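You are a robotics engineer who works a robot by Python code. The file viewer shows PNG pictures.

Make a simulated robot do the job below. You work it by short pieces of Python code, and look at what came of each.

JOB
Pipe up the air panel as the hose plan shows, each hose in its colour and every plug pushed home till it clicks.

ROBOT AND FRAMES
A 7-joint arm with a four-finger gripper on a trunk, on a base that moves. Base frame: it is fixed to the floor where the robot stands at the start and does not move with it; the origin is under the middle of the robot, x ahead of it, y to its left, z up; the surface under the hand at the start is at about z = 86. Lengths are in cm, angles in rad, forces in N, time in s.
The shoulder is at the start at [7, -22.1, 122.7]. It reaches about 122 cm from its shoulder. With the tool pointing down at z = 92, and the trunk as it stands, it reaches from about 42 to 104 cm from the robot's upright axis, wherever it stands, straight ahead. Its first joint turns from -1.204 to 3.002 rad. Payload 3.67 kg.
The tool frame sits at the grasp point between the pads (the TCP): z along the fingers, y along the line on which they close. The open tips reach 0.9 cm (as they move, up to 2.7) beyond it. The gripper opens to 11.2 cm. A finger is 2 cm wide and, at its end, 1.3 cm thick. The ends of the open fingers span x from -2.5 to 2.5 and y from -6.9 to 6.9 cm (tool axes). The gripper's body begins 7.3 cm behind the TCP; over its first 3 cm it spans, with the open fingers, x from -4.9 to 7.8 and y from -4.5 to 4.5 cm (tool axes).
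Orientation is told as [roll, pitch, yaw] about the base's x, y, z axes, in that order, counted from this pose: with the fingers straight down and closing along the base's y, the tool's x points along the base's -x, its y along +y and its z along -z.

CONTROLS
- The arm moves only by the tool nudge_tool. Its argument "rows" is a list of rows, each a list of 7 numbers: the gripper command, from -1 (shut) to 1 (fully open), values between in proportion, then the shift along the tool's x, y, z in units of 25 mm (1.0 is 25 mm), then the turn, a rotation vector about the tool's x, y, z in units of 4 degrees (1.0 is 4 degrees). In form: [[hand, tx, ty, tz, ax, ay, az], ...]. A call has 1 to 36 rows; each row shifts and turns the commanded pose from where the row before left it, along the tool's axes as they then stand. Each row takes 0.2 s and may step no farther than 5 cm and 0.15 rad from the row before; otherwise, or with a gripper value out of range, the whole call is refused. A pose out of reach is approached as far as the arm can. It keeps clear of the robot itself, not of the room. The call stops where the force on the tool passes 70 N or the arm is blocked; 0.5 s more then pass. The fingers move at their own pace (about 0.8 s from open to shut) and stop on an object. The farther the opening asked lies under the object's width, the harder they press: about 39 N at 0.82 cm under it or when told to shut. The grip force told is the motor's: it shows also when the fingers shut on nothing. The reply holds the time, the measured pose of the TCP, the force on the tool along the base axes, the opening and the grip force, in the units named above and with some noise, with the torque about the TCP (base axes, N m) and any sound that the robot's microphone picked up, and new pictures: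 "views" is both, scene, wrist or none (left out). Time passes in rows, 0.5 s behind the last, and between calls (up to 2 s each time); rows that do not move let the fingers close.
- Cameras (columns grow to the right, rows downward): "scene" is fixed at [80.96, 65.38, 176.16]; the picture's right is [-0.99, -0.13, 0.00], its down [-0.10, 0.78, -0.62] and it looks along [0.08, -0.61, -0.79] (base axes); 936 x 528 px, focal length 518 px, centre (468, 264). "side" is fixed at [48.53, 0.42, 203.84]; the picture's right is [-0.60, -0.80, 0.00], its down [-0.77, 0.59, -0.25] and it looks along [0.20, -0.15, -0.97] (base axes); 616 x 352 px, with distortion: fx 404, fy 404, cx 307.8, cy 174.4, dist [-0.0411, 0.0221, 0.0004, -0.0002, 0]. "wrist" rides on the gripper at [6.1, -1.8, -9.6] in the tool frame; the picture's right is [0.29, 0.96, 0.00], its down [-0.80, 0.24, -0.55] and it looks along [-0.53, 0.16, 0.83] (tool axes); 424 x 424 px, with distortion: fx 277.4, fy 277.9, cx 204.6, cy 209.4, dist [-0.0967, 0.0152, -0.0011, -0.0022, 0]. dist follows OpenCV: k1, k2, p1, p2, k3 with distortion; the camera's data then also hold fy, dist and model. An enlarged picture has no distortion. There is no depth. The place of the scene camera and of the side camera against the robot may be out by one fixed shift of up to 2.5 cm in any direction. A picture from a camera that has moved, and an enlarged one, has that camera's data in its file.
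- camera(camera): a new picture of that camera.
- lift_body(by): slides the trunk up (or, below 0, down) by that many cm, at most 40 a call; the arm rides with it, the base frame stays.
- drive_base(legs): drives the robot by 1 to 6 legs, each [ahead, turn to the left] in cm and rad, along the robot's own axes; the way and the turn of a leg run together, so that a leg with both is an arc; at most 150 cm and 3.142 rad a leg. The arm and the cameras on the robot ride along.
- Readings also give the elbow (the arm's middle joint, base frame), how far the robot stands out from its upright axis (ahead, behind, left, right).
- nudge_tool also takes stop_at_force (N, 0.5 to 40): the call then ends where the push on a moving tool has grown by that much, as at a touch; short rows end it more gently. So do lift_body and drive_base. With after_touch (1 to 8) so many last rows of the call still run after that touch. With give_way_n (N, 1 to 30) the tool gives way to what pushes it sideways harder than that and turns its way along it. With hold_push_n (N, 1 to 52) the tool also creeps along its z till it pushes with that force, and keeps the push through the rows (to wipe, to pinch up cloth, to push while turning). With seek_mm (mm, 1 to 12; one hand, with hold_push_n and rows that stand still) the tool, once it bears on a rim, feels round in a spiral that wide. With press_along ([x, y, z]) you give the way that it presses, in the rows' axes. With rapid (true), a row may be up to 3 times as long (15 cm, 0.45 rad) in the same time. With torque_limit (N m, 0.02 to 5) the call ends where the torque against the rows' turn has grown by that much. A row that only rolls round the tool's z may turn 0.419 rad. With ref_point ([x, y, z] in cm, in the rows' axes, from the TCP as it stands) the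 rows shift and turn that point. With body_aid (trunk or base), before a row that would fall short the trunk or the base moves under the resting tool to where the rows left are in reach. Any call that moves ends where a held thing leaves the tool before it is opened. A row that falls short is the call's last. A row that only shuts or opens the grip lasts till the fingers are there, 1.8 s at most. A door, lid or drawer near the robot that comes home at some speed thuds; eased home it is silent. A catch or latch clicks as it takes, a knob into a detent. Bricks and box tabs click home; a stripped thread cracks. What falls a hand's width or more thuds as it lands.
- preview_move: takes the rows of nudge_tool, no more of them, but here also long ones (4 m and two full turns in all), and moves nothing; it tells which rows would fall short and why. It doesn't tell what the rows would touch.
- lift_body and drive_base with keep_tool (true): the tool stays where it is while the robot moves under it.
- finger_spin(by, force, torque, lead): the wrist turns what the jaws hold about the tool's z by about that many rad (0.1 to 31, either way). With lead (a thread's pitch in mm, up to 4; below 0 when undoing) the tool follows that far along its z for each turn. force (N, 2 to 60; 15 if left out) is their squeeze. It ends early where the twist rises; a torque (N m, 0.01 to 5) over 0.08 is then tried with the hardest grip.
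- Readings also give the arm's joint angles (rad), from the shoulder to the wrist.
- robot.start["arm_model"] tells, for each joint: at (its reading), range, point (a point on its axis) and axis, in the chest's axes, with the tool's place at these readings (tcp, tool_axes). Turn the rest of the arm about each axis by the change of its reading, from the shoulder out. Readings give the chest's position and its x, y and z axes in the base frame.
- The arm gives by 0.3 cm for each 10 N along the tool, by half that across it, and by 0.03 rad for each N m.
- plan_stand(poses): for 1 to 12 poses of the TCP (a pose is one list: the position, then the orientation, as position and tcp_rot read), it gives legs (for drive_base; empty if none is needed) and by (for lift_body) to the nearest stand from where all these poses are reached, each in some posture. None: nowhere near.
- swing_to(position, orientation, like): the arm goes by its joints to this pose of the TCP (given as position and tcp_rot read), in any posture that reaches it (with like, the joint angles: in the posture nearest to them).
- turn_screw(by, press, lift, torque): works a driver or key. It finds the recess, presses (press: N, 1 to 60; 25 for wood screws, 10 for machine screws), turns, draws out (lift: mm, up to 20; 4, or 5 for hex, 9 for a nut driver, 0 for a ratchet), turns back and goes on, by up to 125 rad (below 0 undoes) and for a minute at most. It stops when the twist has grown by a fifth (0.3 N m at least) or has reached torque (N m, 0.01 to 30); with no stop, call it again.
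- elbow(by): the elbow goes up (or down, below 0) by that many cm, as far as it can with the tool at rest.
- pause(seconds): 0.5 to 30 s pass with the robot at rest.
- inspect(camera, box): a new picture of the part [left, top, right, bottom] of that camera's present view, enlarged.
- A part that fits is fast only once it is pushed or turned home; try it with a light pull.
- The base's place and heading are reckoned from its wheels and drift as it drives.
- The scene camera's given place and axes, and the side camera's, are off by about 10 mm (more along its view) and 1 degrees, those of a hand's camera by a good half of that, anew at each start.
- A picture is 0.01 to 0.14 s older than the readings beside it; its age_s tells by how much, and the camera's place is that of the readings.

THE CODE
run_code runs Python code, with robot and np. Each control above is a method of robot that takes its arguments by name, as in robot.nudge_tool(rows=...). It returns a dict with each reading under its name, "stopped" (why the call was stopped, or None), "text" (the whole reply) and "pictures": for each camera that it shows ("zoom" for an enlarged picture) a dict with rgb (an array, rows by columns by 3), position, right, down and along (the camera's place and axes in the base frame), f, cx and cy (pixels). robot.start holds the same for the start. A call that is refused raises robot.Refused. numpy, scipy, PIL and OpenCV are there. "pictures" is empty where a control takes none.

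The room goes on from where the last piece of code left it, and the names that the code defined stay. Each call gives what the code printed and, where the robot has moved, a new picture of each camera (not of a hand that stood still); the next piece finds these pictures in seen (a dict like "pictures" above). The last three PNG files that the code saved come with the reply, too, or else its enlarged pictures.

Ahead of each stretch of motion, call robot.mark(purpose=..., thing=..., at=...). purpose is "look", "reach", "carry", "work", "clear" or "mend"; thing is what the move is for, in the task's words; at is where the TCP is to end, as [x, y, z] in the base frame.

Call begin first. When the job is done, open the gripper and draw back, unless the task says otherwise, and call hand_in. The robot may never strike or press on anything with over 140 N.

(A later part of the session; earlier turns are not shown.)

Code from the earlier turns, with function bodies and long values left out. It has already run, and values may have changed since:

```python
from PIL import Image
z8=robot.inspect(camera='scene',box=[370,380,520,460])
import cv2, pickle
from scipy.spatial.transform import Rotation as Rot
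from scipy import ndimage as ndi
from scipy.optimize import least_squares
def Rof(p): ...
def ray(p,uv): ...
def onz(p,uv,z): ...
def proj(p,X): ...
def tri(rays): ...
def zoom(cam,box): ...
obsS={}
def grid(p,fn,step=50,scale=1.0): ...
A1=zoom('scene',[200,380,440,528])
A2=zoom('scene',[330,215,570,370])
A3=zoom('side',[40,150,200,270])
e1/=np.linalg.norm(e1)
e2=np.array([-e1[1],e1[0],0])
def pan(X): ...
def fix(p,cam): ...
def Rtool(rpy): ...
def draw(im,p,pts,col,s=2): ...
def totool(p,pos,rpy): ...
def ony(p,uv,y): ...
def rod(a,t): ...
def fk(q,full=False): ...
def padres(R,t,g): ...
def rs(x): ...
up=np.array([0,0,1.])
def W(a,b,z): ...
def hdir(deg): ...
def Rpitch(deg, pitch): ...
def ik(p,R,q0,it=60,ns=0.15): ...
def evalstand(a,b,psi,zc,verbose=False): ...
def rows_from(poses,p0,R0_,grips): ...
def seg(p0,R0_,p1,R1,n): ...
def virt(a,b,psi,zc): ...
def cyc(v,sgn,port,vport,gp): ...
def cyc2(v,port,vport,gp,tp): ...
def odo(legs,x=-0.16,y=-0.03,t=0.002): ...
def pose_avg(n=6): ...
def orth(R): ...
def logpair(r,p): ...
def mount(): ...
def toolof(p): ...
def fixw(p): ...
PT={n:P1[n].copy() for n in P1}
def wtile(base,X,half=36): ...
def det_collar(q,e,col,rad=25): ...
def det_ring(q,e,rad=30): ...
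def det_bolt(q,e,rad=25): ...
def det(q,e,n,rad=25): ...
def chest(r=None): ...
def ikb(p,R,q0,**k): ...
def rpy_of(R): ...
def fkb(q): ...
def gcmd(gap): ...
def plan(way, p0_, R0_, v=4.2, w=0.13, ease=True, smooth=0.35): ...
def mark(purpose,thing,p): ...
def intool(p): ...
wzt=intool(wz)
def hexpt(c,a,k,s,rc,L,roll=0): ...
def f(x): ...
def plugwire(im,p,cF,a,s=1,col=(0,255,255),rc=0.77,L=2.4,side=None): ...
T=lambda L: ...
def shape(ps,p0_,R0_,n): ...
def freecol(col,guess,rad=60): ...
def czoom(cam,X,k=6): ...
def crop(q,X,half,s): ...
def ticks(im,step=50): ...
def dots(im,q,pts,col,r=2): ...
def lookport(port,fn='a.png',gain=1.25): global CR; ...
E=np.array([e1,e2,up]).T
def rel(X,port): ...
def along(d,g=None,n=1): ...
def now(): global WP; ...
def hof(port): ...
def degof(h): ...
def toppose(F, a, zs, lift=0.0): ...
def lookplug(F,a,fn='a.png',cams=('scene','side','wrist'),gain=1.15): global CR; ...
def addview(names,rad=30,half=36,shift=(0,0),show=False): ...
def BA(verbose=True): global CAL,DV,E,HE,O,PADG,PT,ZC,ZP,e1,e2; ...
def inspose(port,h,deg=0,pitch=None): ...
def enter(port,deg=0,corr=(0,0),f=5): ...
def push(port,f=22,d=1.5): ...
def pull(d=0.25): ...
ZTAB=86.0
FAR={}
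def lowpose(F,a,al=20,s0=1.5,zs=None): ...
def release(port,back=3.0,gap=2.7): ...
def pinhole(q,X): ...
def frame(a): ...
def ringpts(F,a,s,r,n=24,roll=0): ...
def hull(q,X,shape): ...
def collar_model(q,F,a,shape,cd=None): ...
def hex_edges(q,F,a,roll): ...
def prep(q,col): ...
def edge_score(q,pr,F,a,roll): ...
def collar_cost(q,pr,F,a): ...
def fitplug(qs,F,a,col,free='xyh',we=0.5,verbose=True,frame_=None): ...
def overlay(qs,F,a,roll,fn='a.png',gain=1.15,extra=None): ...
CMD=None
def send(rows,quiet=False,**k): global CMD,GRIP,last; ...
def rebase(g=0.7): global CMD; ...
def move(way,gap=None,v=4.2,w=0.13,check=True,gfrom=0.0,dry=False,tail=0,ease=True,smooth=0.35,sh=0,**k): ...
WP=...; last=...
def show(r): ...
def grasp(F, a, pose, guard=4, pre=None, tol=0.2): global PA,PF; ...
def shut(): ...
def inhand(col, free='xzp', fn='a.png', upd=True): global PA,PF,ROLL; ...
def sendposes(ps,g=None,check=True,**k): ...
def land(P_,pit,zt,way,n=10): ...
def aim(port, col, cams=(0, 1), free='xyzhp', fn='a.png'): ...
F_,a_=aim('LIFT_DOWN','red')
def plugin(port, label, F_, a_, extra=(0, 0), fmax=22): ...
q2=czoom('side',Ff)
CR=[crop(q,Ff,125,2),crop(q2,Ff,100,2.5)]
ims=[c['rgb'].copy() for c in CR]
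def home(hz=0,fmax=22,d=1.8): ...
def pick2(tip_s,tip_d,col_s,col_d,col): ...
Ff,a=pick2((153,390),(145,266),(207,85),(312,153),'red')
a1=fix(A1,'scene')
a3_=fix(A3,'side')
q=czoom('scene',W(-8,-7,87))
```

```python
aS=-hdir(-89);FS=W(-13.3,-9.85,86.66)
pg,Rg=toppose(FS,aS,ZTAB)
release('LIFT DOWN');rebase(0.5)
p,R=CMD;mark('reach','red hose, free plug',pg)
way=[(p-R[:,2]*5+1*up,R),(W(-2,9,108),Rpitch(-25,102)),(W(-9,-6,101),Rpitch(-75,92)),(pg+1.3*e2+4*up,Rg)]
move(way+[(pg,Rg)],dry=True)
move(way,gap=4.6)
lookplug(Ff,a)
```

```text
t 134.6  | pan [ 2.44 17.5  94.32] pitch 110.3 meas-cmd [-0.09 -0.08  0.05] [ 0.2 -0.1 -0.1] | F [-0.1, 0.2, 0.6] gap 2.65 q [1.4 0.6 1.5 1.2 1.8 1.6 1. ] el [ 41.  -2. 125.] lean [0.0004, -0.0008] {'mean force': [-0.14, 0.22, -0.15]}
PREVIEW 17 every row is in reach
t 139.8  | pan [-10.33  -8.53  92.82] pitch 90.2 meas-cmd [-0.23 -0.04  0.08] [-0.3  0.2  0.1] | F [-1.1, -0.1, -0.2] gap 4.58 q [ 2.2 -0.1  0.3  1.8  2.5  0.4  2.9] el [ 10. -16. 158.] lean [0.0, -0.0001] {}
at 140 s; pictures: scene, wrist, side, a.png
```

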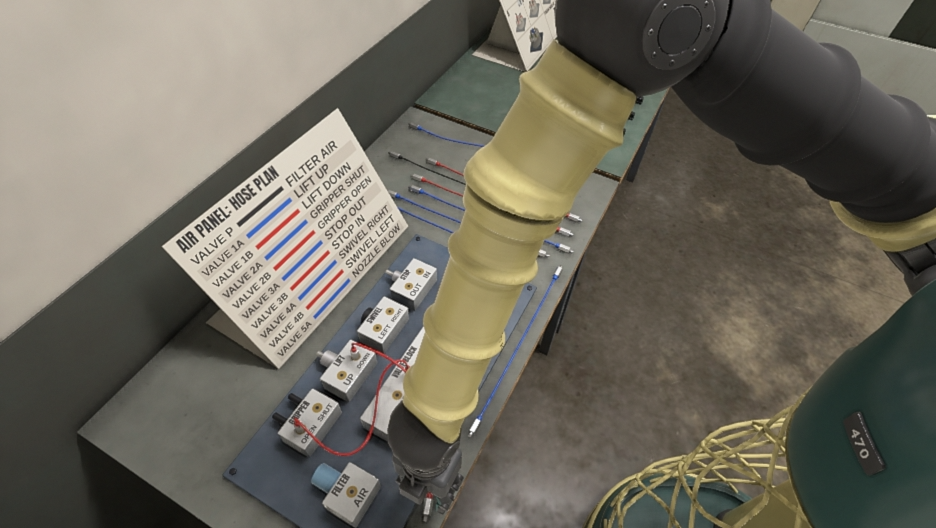

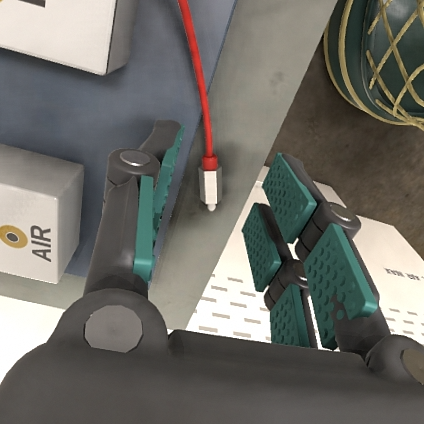

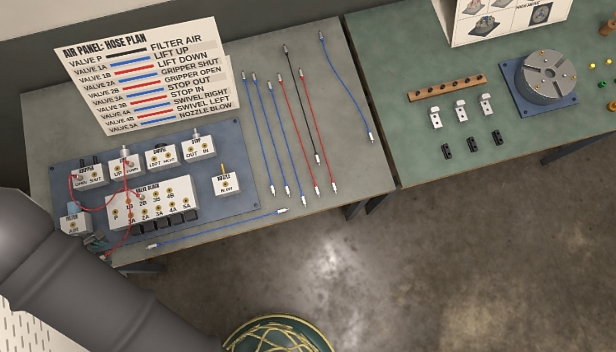

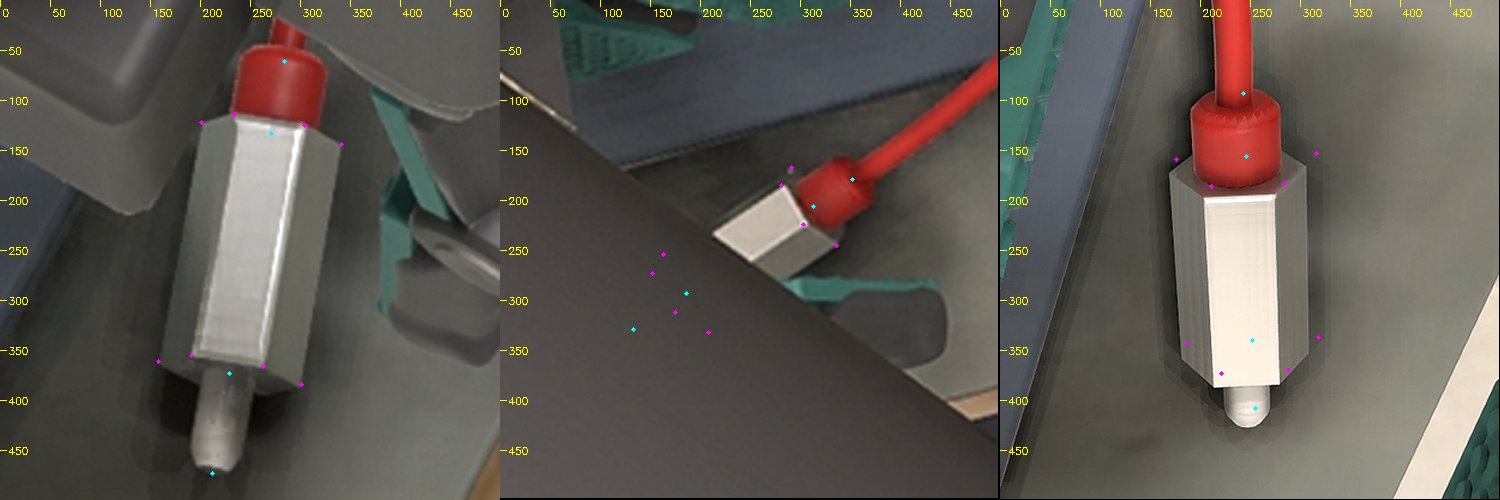

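```python
wz=intool(fixw(zoom('wrist',[225,140,325,240])));grid(wz,'a.png',scale=1.2)
hsv=cv2.cvtColor(wz['rgb'],cv2.COLOR_RGB2HSV);g=(hsv[...,0]>70)&(hsv[...,0]<97)&(hsv[...,1]>70);ys,xs=np.nonzero(g);i=np.argmin(ys+0.3*xs)
print(xs[i],ys[i],ony(wz,(xs[i],ys[i]),2.29))
print(ony(wzt,np.array((620,84))/2.2,1.435))
```

```text
219 59 [2.511 2.29  2.476]
[2.494 1.435 2.519]
at 140 s; pictures: a.png
```

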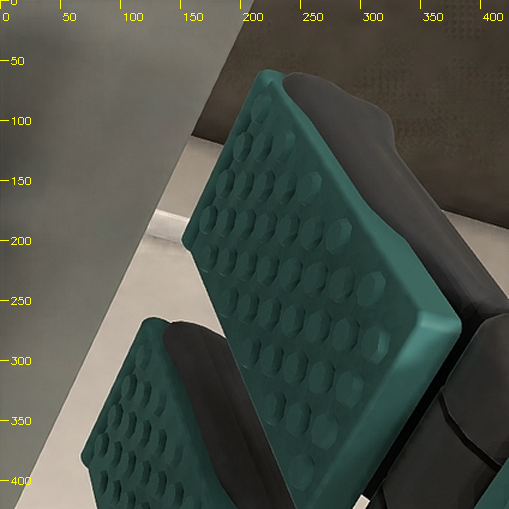

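```python
A_=pg+1.3*e2+0.72*up;B_=pg+0.72*up
ps=plan([(A_,Rg)],*CMD,1.3,0.1)+seg(A_,Rg,B_,Rg,4)+[(B_,Rg)]+seg(B_,Rg,pg,Rg,3)
n0=len(ps)-8;gr=[gcmd(4.6)]*n0+[gcmd(g) for g in (4.1,3.5,2.9,2.4)]+[gcmd(2.4)]*4
send(rows_from(ps,*CMD,gr),stop_at_force=5)
lookplug(FS,aS)
```

```text
t 142.1 stopped in row 7: the force on the tool chang | pan [-10.25  -8.43  89.55] pitch 90.0 meas-cmd [0. 0. 0.] [-0.1 -0.  -0. ] | F [-0.3, 0.3, 1.3] gap 3.39 q [ 2.1 -0.1  0.3  1.8  2.5  0.4  2.9] el [  9. -15. 156.] lean [0.0001, -0.0001] {}
at 142 s; pictures: scene, wrist, side, a.png
```

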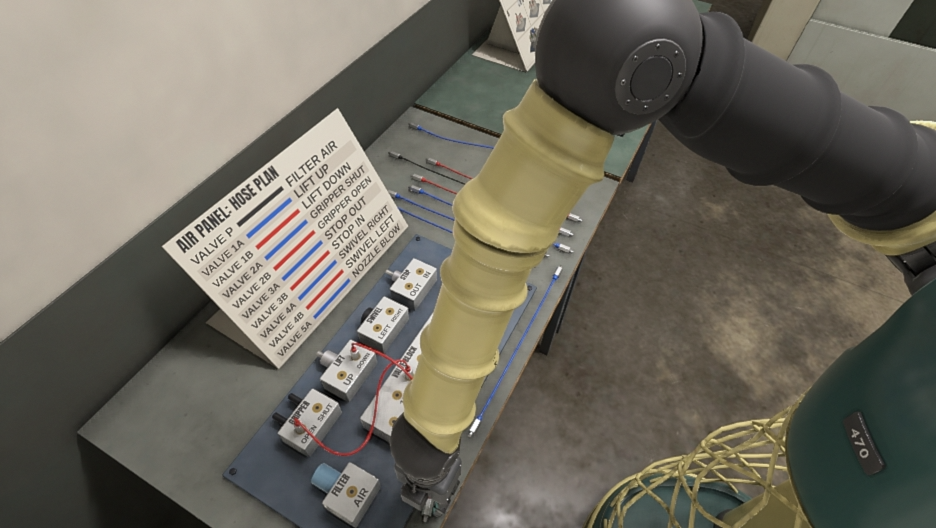

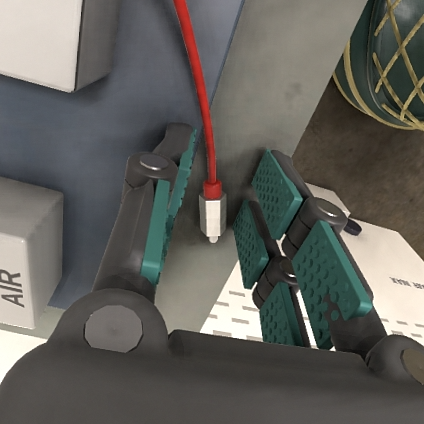

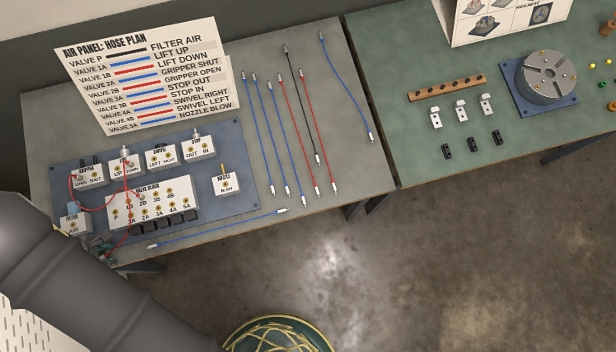

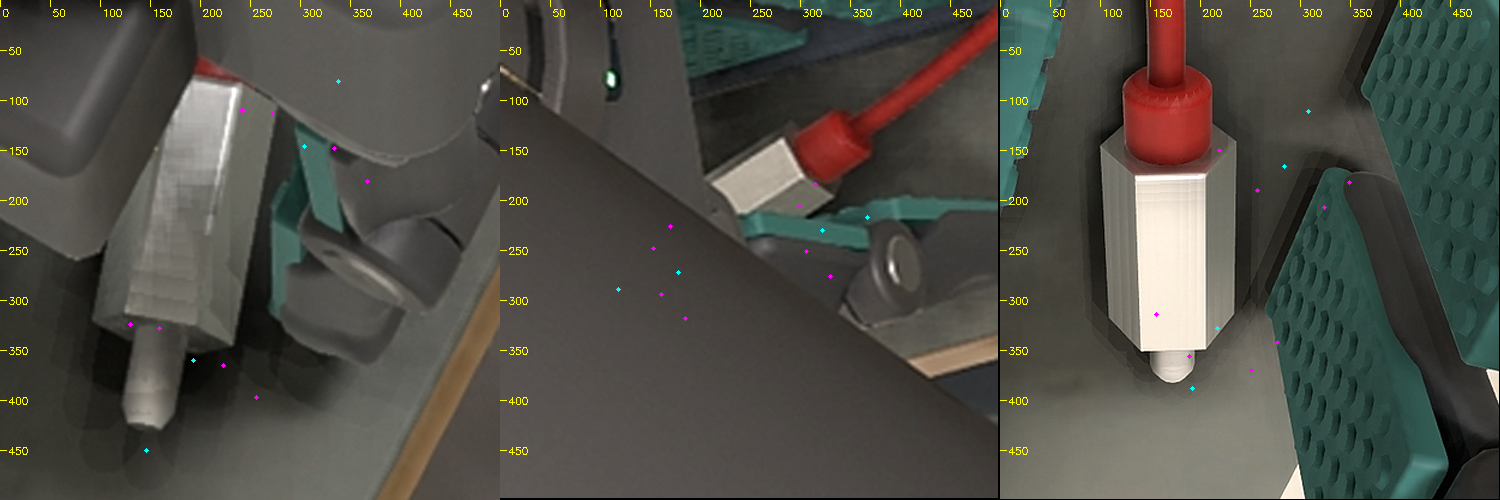

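```python
p,R=CMD;A_=p+0.15*up;B_=pg+np.array([0,0,A_[2]-pg[2]])-0.1*e2+0.1*aS;C_=pg-0.1*e2+0.1*aS+0.1*up
ps=[(A_,Rg)]+seg(A_,Rg,B_,Rg,4)+[(B_,Rg)]+seg(B_,Rg,C_,Rg,3)
gr=[gcmd(g) for g in (3.4,3.0,2.7,2.3,2.3)]+[gcmd(2.3)]*4
send(rows_from(ps,*CMD,gr),stop_at_force=5)
lookplug(FS,aS)
```

```text
t 144.4  | pan [-10.23 -10.    88.83] pitch 90.0 meas-cmd [-0.03 -0.1  -0.01] [-0.1  0.   0. ] | F [-0.4, 0.5, 0.3] gap 2.28 q [ 2.1 -0.1  0.3  1.8  2.5  0.3  2.9] el [  7. -16. 155.] lean [0.0003, -0.0002] {}
at 144 s; pictures: scene, wrist, side, a.png
```

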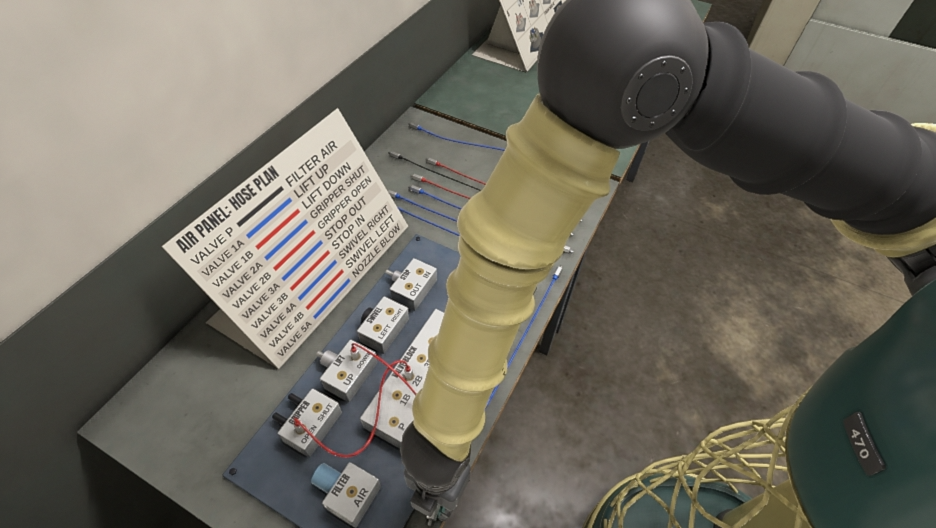

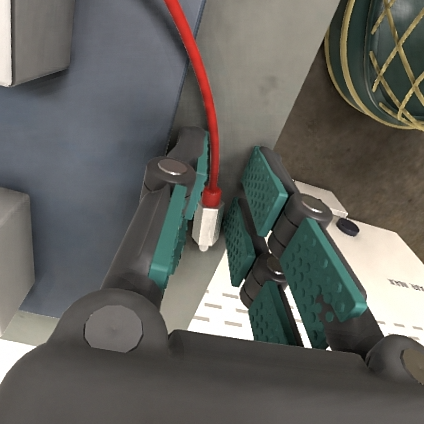

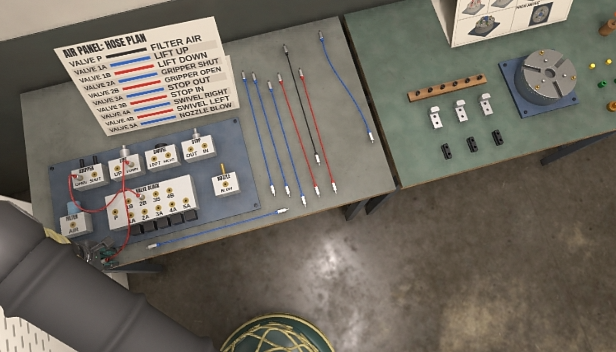

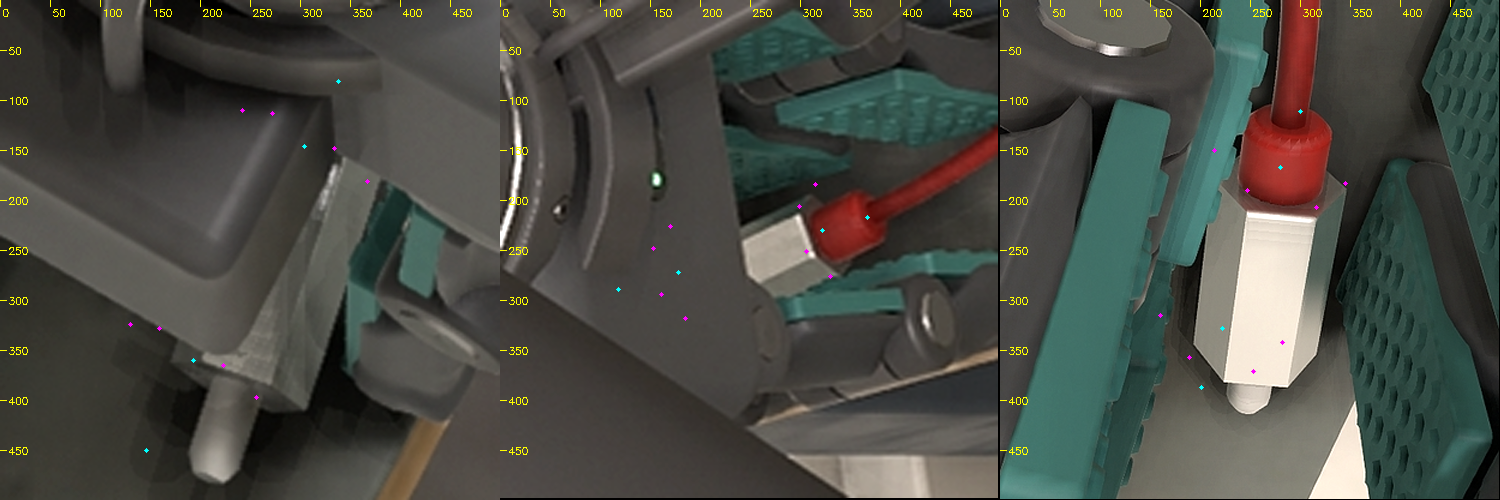

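```python
shut();PF=np.array([-3.25,0,2.1]);PA=np.array([-1.,0,0])
def inhand(col,fit=True,fn='a.png',roll=0):
    # plug pose in the tool frame from the wrist picture, with y fixed
    global PF,PA
    now();pc,Rc=toolof(WP);X=pc+Rc@(PF-PA*1.5)
    q=crop(fixw(wtile(WP,X,52)),X,208,1.2);overlay([q],pc+Rc@PF,Rc@PA,roll,fn);return q
q=inhand('red')
```

```text
t 145.4  | pan [-10.22  -9.96  88.76] pitch 90.0 meas-cmd [-0.02 -0.06 -0.08] [-0.1  0.  -0. ] | F [0.0, 0.3, 0.4] gap 1.48 q [ 2.1 -0.1  0.3  1.8  2.5  0.3  2.9] el [  7. -16. 155.] lean [0.0002, -0.0001] {'mean force': [0.35, -0.07, 0.01]}
at 145 s; pictures: scene, wrist, side, a.png
```

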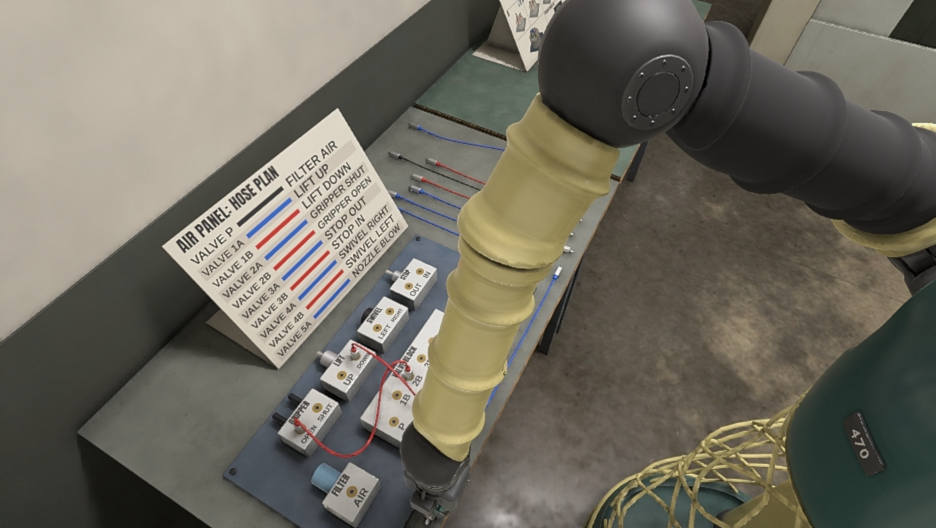

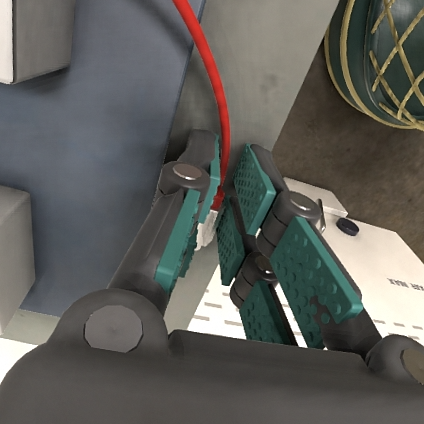

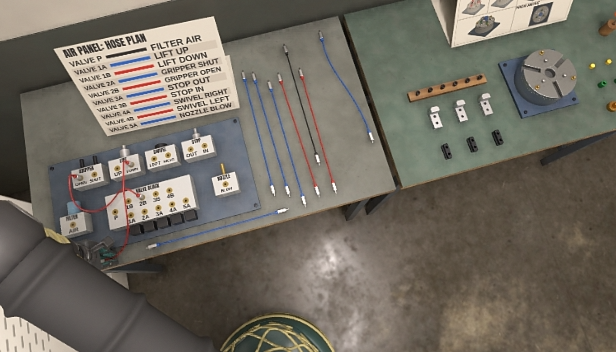

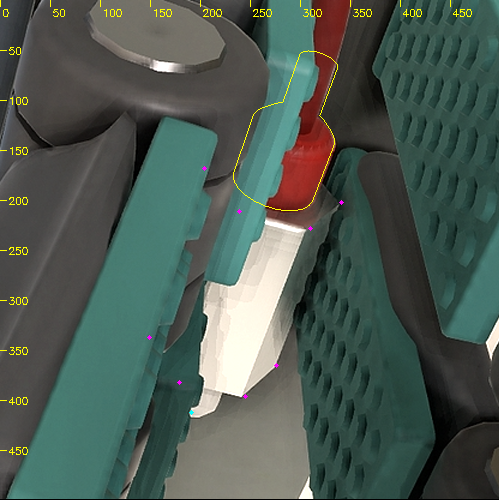

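```python
p,R=CMD;mark('carry','red hose to VALVE 1B',inspose('1B',0)[0])
way=[(p+4*up,R),(W(-7,-6,103),Rpitch(-45,65)),(W(-2,-1,107),Rpitch(-5,25)),inspose('1B',7,0,5),inspose('1B',2.4)]
move(way+[inspose('1B',0)],dry=True)
```

```text
PREVIEW 22 every row is in reach
at 145 s; pictures: scene, wrist, side
```

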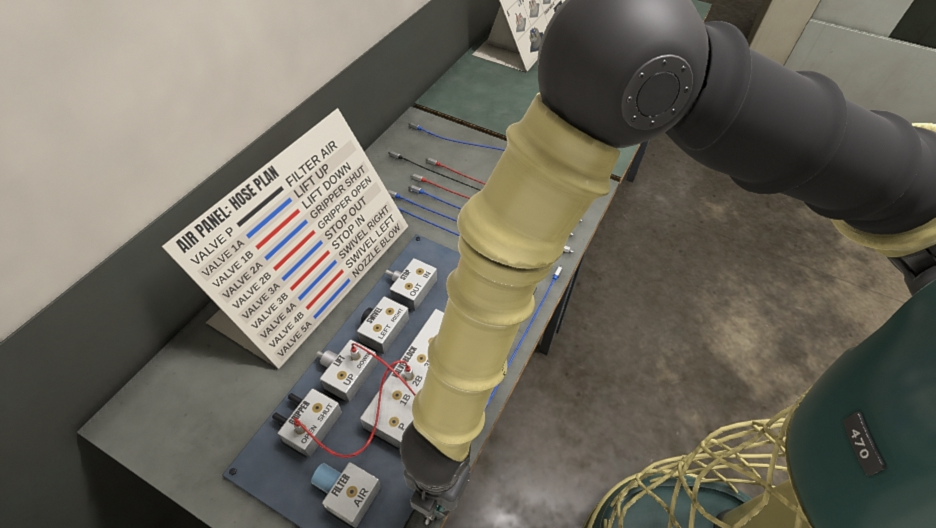

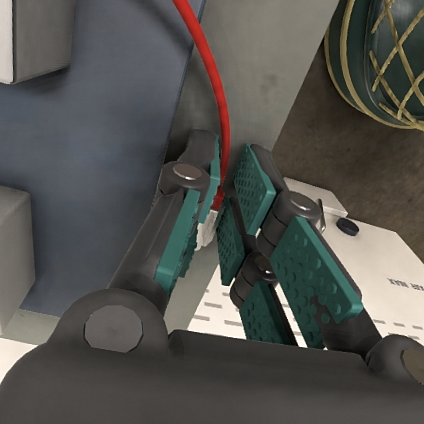

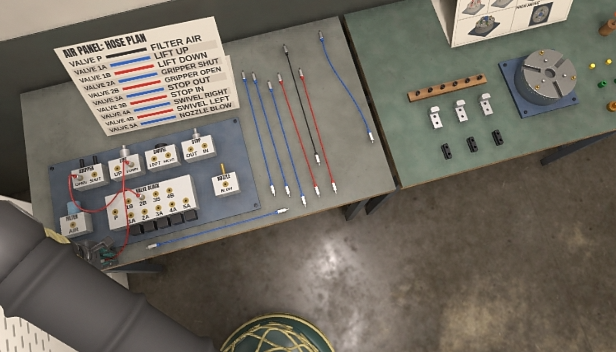

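```python
move(way,w=0.11,v=3.5)
def aimw(port,fn='a.png'):
    # port position in the tool frame from the wrist picture, fitted to all rings in view
    now();pc,Rc=toolof(WP);base=fixw(WP);obs=[]
    for n in obsS:
        d=(PT[n]-base['position'])@np.array(base['along'])
        if not 4<d<30: continue
        u=proj(base,PT[n])[0]
        if not(10<u[0]<414 and 10<u[1]<350) or (95<u[0]<165 and u[1]>185): continue
        q=fixw(wtile(WP,PT[n],int(max(36,277*1.9/d))));c=det_ring(q,proj(q,PT[n])[0],45)
        if c is not None: obs.append((n,q,c))
    def f(x): return np.concatenate([(proj(q,PT[n]+x)[0]-c)/q['f']*np.linalg.norm(PT[n]-q['position'])/0.03 for n,q,c in obs]+[x/0.12])
    x=least_squares(f,np.zeros(3),loss='soft_l1').x if obs else np.zeros(3)
    F=pc+Rc@PF-x;a=Rc@PA;X=(F+x+PT[port]+x)/2
    q=crop(fixw(wtile(WP,X,52)),X,208,1.2);overlay([q],F+x,a,0,fn,extra=[PT[port]+x])
    print([o[0] for o in obs],'cam err',(x@E).round(2),'face-port',((F-PT[port])@E).round(2),'by cmd',((CMD[0]+CMD[1]@PF-PT[port])@E).round(2))
    return F,a
F_,a_=aimw('1B')
```

```text
t 151.3  | pan [ 0.1   1.88 96.55] pitch 0.1 meas-cmd [ 0.1  -0.22 -0.07] [-0.1 -0.1 -0.2] | F [-0.3, 0.9, -0.4] gap 1.48 q [ 1.8 -0.1  0.3  2.   0.6  1.8  3. ] el [  9. -10. 143.] lean [0.0004, -0.0004] {}
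['STOP_IN', 'STOP_OUT', 'GR_SHUT'] cam err [-0.08  0.08  0.09] face-port [ 0.23 -0.26  2.23] by cmd [0.  0.  2.4]
at 151 s; pictures: scene, wrist, side, a.png
```

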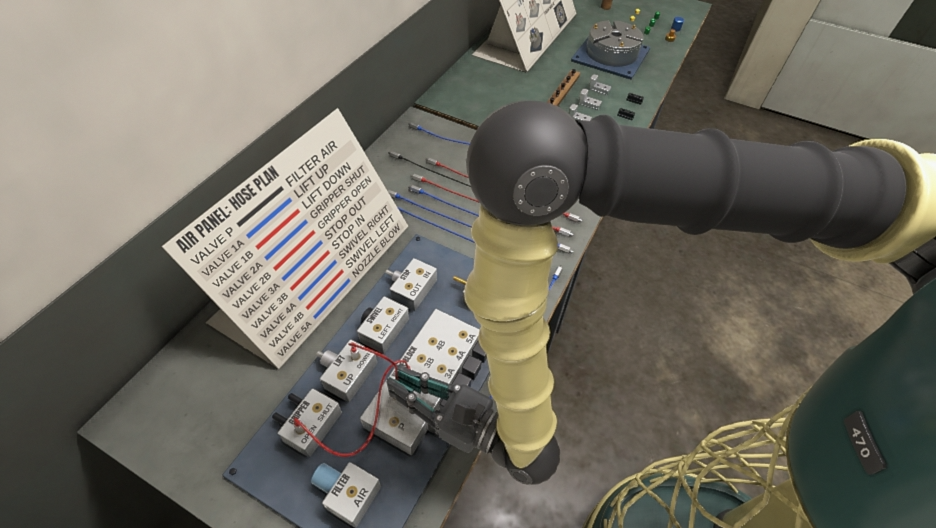

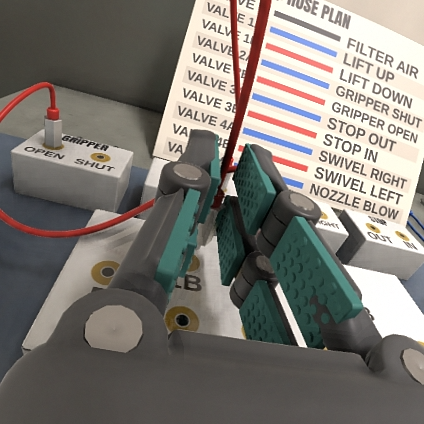

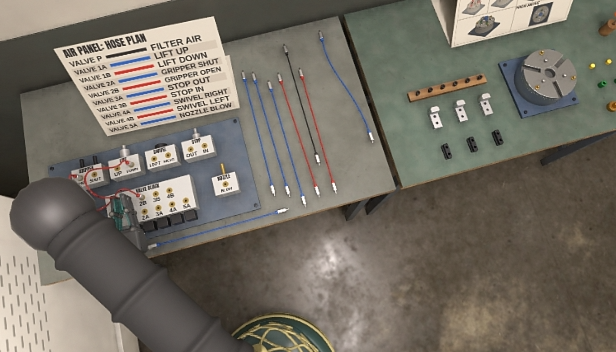

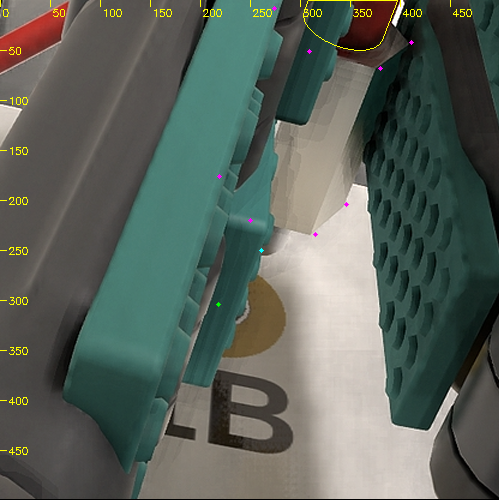

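```python
def ring_edge(q,X):
    rgb=q['rgb'].astype(np.float32);t=np.linspace(0,2*np.pi,48,endpoint=False);rs=np.linspace(0.5,1.25,61);out=[]
    sat=(rgb[...,0]-rgb[...,2])/(rgb[...,0]+8);grn=(rgb[...,1]-rgb[...,0])/(rgb[...,1]+8);red=(rgb[...,0]-rgb[...,1])/(rgb[...,0]+8)
    for th in t:
        u=pinhole(q,X+np.outer(rs,np.cos(th)*e1+np.sin(th)*e2))
        if u.min()<1 or u[:,0].max()>rgb.shape[1]-2 or u[:,1].max()>rgb.shape[0]-2: continue
        co=[u[:,1],u[:,0]];s_=ndi.map_coordinates(sat,co,order=1);g_=ndi.map_coordinates(grn,co,order=1);r_=ndi.map_coordinates(red,co,order=1);v=ndi.map_coordinates(rgb[...,1],co,order=1)
        y=(s_>0.33)&(g_<0.02)&(r_<0.35);i=np.nonzero(y[:-1]&~y[1:])[0]
        for k in i[::-1]:
            if k<7 or k>53 or not y[k-7:k].all(): continue
            o=slice(k+4,k+8)
            if (np.abs(s_[o])<0.2).all() and (np.abs(g_[o])<0.08).all() and v[o].min()>0.95*v[k-5]:
                mid=(s_[k-5]+s_[k+5])/2;j=k-4+int(np.argmax(s_[k-4:k+6]<mid));w_=(s_[j-1]-mid)/(s_[j-1]-s_[j]+1e-6);out.append(u[j-1]+(u[j]-u[j-1])*w_)
            break
    return np.array(out)
RR=0.85
def camerr(verbose=True):
    now();base=fixw(WP);obs=[]
    for n in obsS:
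        d=(PT[n]-base['position'])@np.array(base['along'])
        if not 4<d<32: continue
        u=proj(base,PT[n])[0]
        if not(5<u[0]<419 and 5<u[1]<350): continue
        q=fixw(wtile(WP,PT[n],int(max(36,277*1.7/d))));pts=ring_edge(q,PT[n])
        if len(pts)>=8:
            D=np.c_[(pts[:,0]-q['cx'])/q['f'],(pts[:,1]-q['cy'])/q.get('fy',q['f']),np.ones(len(pts))]@Rof(q).T;obs.append((n,D,d))
    o=base['position']
    def f(x):
        Rd=Rot.from_rotvec(x[3:]).as_matrix();r=[x[:3]/0.12,x[3:]/0.002]
        for n,D,d in obs:
            D=D@Rd.T;X=PT[n]+x[:3];Y=o+D*((X[2]-o[2])/D[:,2])[:,None];r.append((np.linalg.norm(Y-X,axis=1)-RR)/(0.004*d))
        return np.concatenate(r)
    s=least_squares(f,np.zeros(6),loss='soft_l1');x=s.x
    if verbose: print([(n,len(D)) for n,D,d in obs],'rms %.2f mean %.2f'%(np.sqrt(np.mean(s.fun[6:]**2)),np.mean(s.fun[6:])) if obs else '')
    Rd=Rot.from_rotvec(x[3:]).as_matrix();pc,Rc=toolof(WP)
    return o-x[:3]+Rd@(pc-o),Rd@Rc,[n for n,_,_ in obs]     # true tool pose
def aimw(port,fn='a.png',roll=0):
    pt,Rt,ns=camerr();pc,Rc=toolof(WP);F=pt+Rt@PF;a=Rt@PA;Xp=pc+Rc@(Rt.T@(PT[port]-pt));Fc=pc+Rc@PF;X=(Fc+Xp)/2
    q=crop(fixw(wtile(WP,X,52)),X,208,1.2);t=np.linspace(0,2*np.pi,16,endpoint=False)
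    overlay([q],Fc,Rc@PA,roll,fn,extra=np.vstack([Xp,Xp+RR*(np.outer(np.cos(t),e1)+np.outer(np.sin(t),e2))]))
    print('face-port',((F-PT[port])@E).round(2),'by cam',((Fc-PT[port])@E).round(2),'by cmd',((CMD[0]+CMD[1]@PF-PT[port])@E).round(2))
    return F,a
F_,a_=aimw('1B')
```

```text
[('STOP_IN', 37), ('STOP_OUT', 47), ('SW_RIGHT', 23), ('LIFT_DOWN', 9), ('1B', 20), ('1A', 33), ('GR_SHUT', 48), ('P', 31), ('GR_OPEN', 34)] rms 0.25 mean 0.08
face-port [ 0.2  -0.25  2.24] by cam [ 0.15 -0.18  2.32] by cmd [0.  0.  2.4]
at 151 s; pictures: a.png
```

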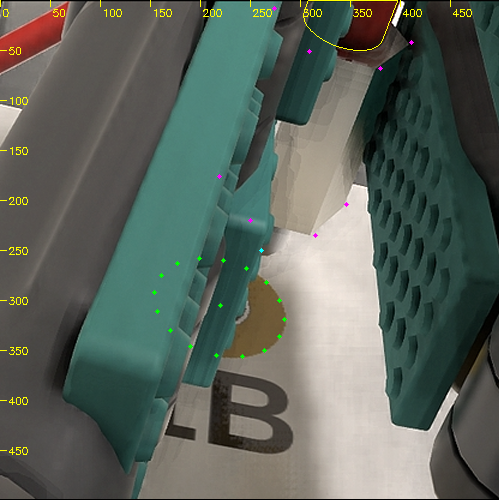

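```python
ok=plugin('1B','VALVE 1B',F_,a_);print(ok)
F_,a_=aimw('1B')
```

```text
t 153.1 stopped in row 6: the force on the tool chang | pan [-0.1   2.21 95.23] pitch 0.1 meas-cmd [0. 0. 0.] [-0.1 -0.1 -0.1] | F [-1.4, -0.3, 0.4] gap 1.48 q [ 1.8 -0.1  0.3  2.   0.6  1.8  3. ] el [  8. -10. 141.] lean [0.0002, -0.0002] {}
h at first touch 0.93
False
[('STOP_IN', 25), ('STOP_OUT', 34), ('SW_RIGHT', 38), ('4B', 41), ('4A', 15), ('1B', 24), ('1A', 39), ('GR_SHUT', 45), ('P', 32), ('GR_OPEN', 29)] rms 0.71 mean 0.03
face-port [0.   0.02 0.96] by cam [-0.09  0.12  1.01] by cmd [-0.09  0.11  1.02]
at 153 s; pictures: scene, wrist, side, a.png
```

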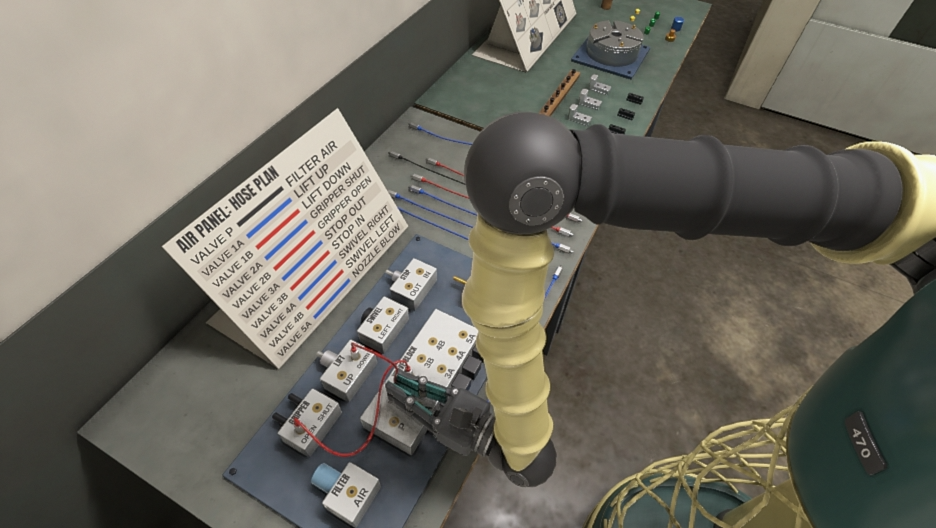

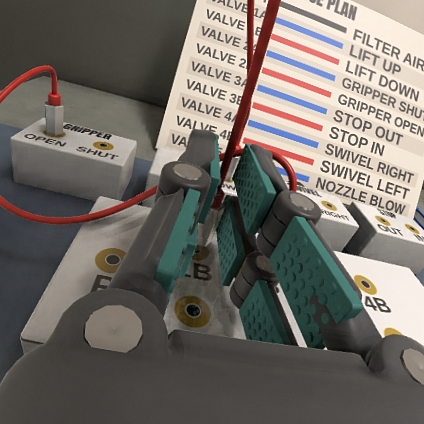

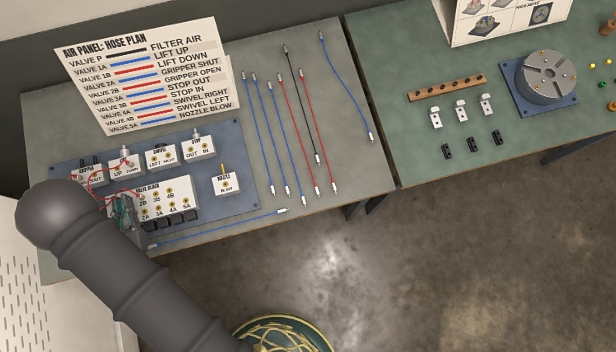

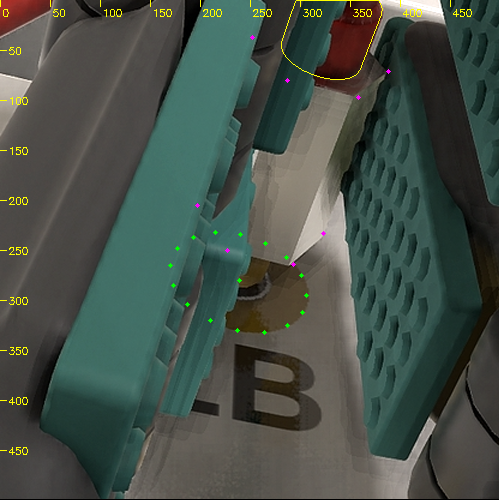

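```python
z0=now()[0][2]
r_=send(along([0,0,0],n=8),hold_push_n=20,seek_mm=3,press_along=[float(v) for v in PA]);print(r_['text'][-500:]);print(now()[0][2]-z0)
F_,a_=aimw('1B')
```

```text
t 156.8 stopped in row 8: it sank and bears again, or | pan [-0.12  2.08 94.15] pitch -2.7 meas-cmd [0. 0. 0.] [ 1.4  0.  -0.4] | F [-0.2, -1.4, 2.2] gap 1.48 q [ 1.8 -0.1  0.3  1.9  0.6  1.9  3. ] el [  8. -10. 140.] lean [-0.0003, -0.0002] {'mean force': [-1.67, -0.21, 7.54], 'the tool went since the first touch': [-0.13, 0.06, -0.8], 'heard': 'snap'}
39.61]
joints allow a turn about the tool's z of: [0.175, -6.283]
the tool went since the first touch: [-0.13, 0.06, -0.8]
trunk travel left (down, up): [-77.4, 6.6]
robot x, y, heading: [20.68, 36.91, 0.093]
stands out: [75.8, 28.0, 30.0, 30.0]
chest position: [20.82, 36.98, 132.47]
chest axes: [[0.9957, 0.0923, 0.0003], [-0.0923, 0.9957, 0.0002], [-0.0003, -0.0002, 1.0]]
heard: snap
stopped in row 8: it sank and bears again, or is held from two sides; the commanded pose is now the measured one
-1.0884208743815975
[('STOP_IN', 43), ('STOP_OUT', 45), ('SW_RIGHT', 48), ('4B', 48), ('4A', 33), ('LIFT_UP', 14), ('2A', 8), ('1A', 35), ('GR_SHUT', 48), ('P', 42), ('GR_OPEN', 33)] rms 0.30 mean 0.05
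face-port [0.01 0.02 0.03] by cam [-0.08  0.15  0.02] by cmd [-0.1   0.05 -0.02]
at 157 s; pictures: scene, wrist, side, a.png
```

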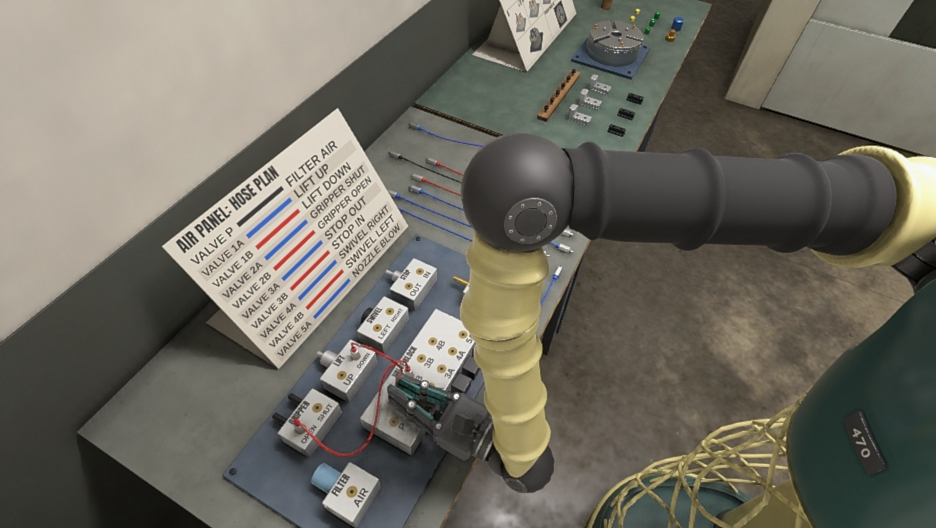

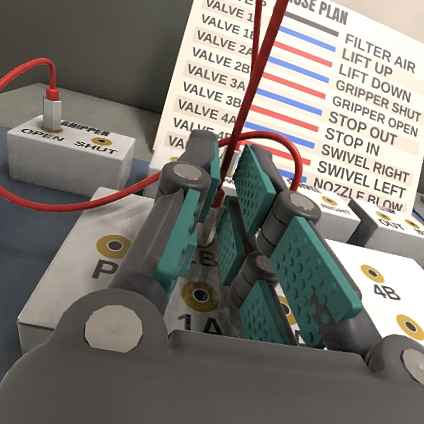

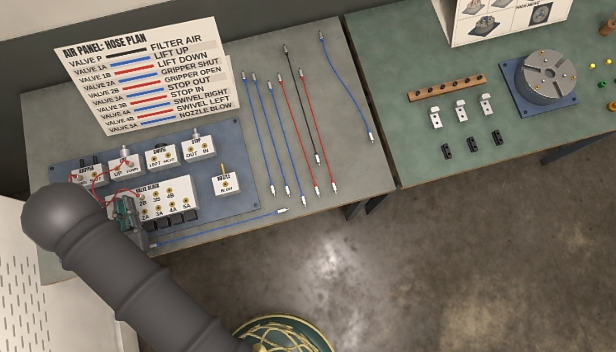

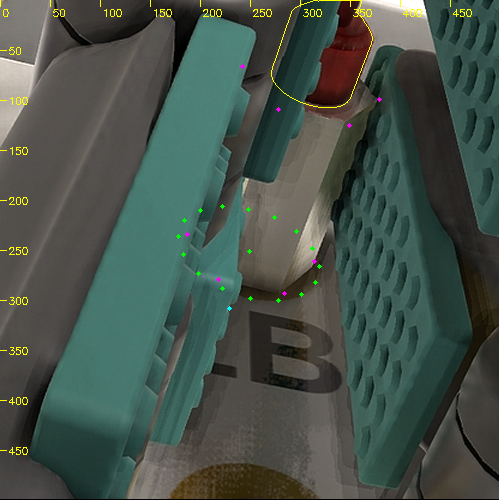

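```python
rebase(1.0)
def pullup(d=0.3):
    r=send(along(CMD[1].T@up*d)+along([0,0,0],n=3));return r['mean force'][2]
print(pullup(0.35))
q=fix(z8['pictures']['zoom'],'scene')
A_=onz(q,(621,372),ZC);B_=onz(q,(686,245),ZC);a=(A_-B_)/np.linalg.norm(A_-B_);print(pan(A_),pan(B_),degof(a),pan(PT['B5f']))
FAR['B5']=(A_-a*0.97,a)
Ff,a=FAR['B5'];aG=hdir(degof(a)-5);pg,Rg=lowpose(Ff-0.15*e2,aG)
p,R=CMD
way=[(p-R[:,2]*3+1*up,R),(W(1,-6,100),Rpitch(25,10)),(pg+7*up-0.5*e2,Rpitch(75,20)),(pg+3.2*up,Rg)]
move(way+[(pg,Rg)],dry=True)
```

```text
t 157.6  | pan [-0.13  2.09 94.13] pitch -2.0 meas-cmd [-0.01  0.01 -0.37] [-0.7 -0.1 -0. ] | F [-2.5, -1.1, -10.5] gap 1.48 q [ 1.8 -0.1  0.3  1.9  0.6  1.9  3. ] el [  8.  -9. 140.] lean [0.0007, -0.0003] {'mean force': [-2.15, -0.31, -9.42]}
-9.42
[ 0.974 -9.592 86.697] [ 5.05  -9.5   86.697] 91.29404664418932 [ 4.768 -9.458 86.693]
PREVIEW 16 every row is in reach
at 158 s; pictures: scene, wrist, side
```

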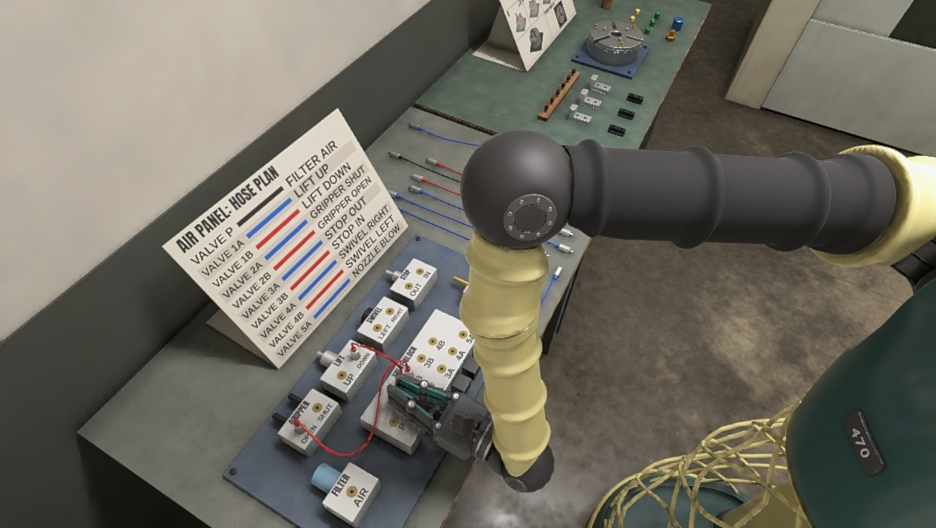

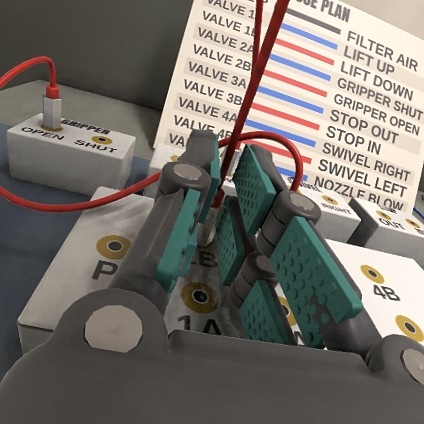

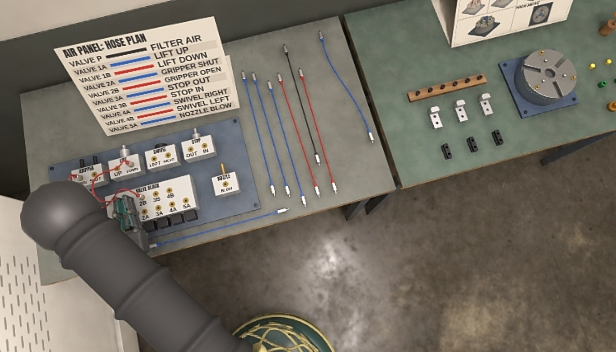

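```python
def release(port,back=3.0,gap=2.6,d=0.3):
    p,R=CMD;mark('clear','plug in '+port,p-R[:,2]*back+2*up)
    send(along(R.T@(-up)*d,g=-1)+along([0,0,0],g=gcmd(gap),n=2));rebase(0.6)
release('VALVE 1B',d=0.35);p,R=CMD;mark('reach','blue hose, left plug',pg)
way[0]=(p-R[:,2]*3+1*up,R)
move(way,gap=2.4,tail=2)
def seeplug(F,a,col,cams=('wrist',),free='xyh',fn='a.png'):
    global CR
    now();X=F-a*1.4;CR=[]
    for cam in cams:
        if cam=='scene': CR.append(crop(czoom('scene',X),X,100,2.5))
        elif cam=='side': CR.append(crop(czoom('side',X),X,83,3))
        else:
            d=np.linalg.norm(X-WP['position']);CR.append(crop(fixw(wtile(WP,X,int(max(36,277*2.9/d)))),X,208,1.2))
    F_,a_,rl=fitplug(CR,F,a,col,free=free);overlay(CR,F_,a_,rl,fn);print(pan(F_).round(2),'pin heading %.1f'%degof(a_),'dip %.1f'%np.degrees(np.arcsin(-a_[2])));return F_,a_
F2,a2=seeplug(Ff,a,'blue')
```

```text
t 158.5  | pan [-0.16  2.1  94.16] pitch -2.7 meas-cmd [-0.04  0.02  0.01] [-0. -0. -0.] | F [0.2, 0.0, 0.2] gap 2.63 q [ 1.8 -0.1  0.3  1.9  0.6  1.9  3. ] el [  8.  -9. 140.] lean [0.0001, -0.0001] {'mean force': [-0.15, -0.48, -0.14]}
t 162.1  | pan [ 5.14 -9.93 92.41] pitch 20.0 meas-cmd [ 0.1  -0.01 -0.13] [-0.1  0.  -0.2] | F [-0.3, 0.1, -0.4] gap 2.4 q [ 2.   0.3 -0.   2.2 -1.2  1.2  2.9] el [ 29.  -4. 147.] lean [0.0002, -0.0006] {'mean force': [0.18, -0.04, -0.34]}
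fit: shift [ 0.06 -0.07  0.    0.22  0.  ] roll -0 collar [0.09] edges [1.0]
[ 1.88 -9.59 86.7 ] pin heading 90.0 dip -0.0
at 162 s; pictures: scene, wrist, side, a.png
```

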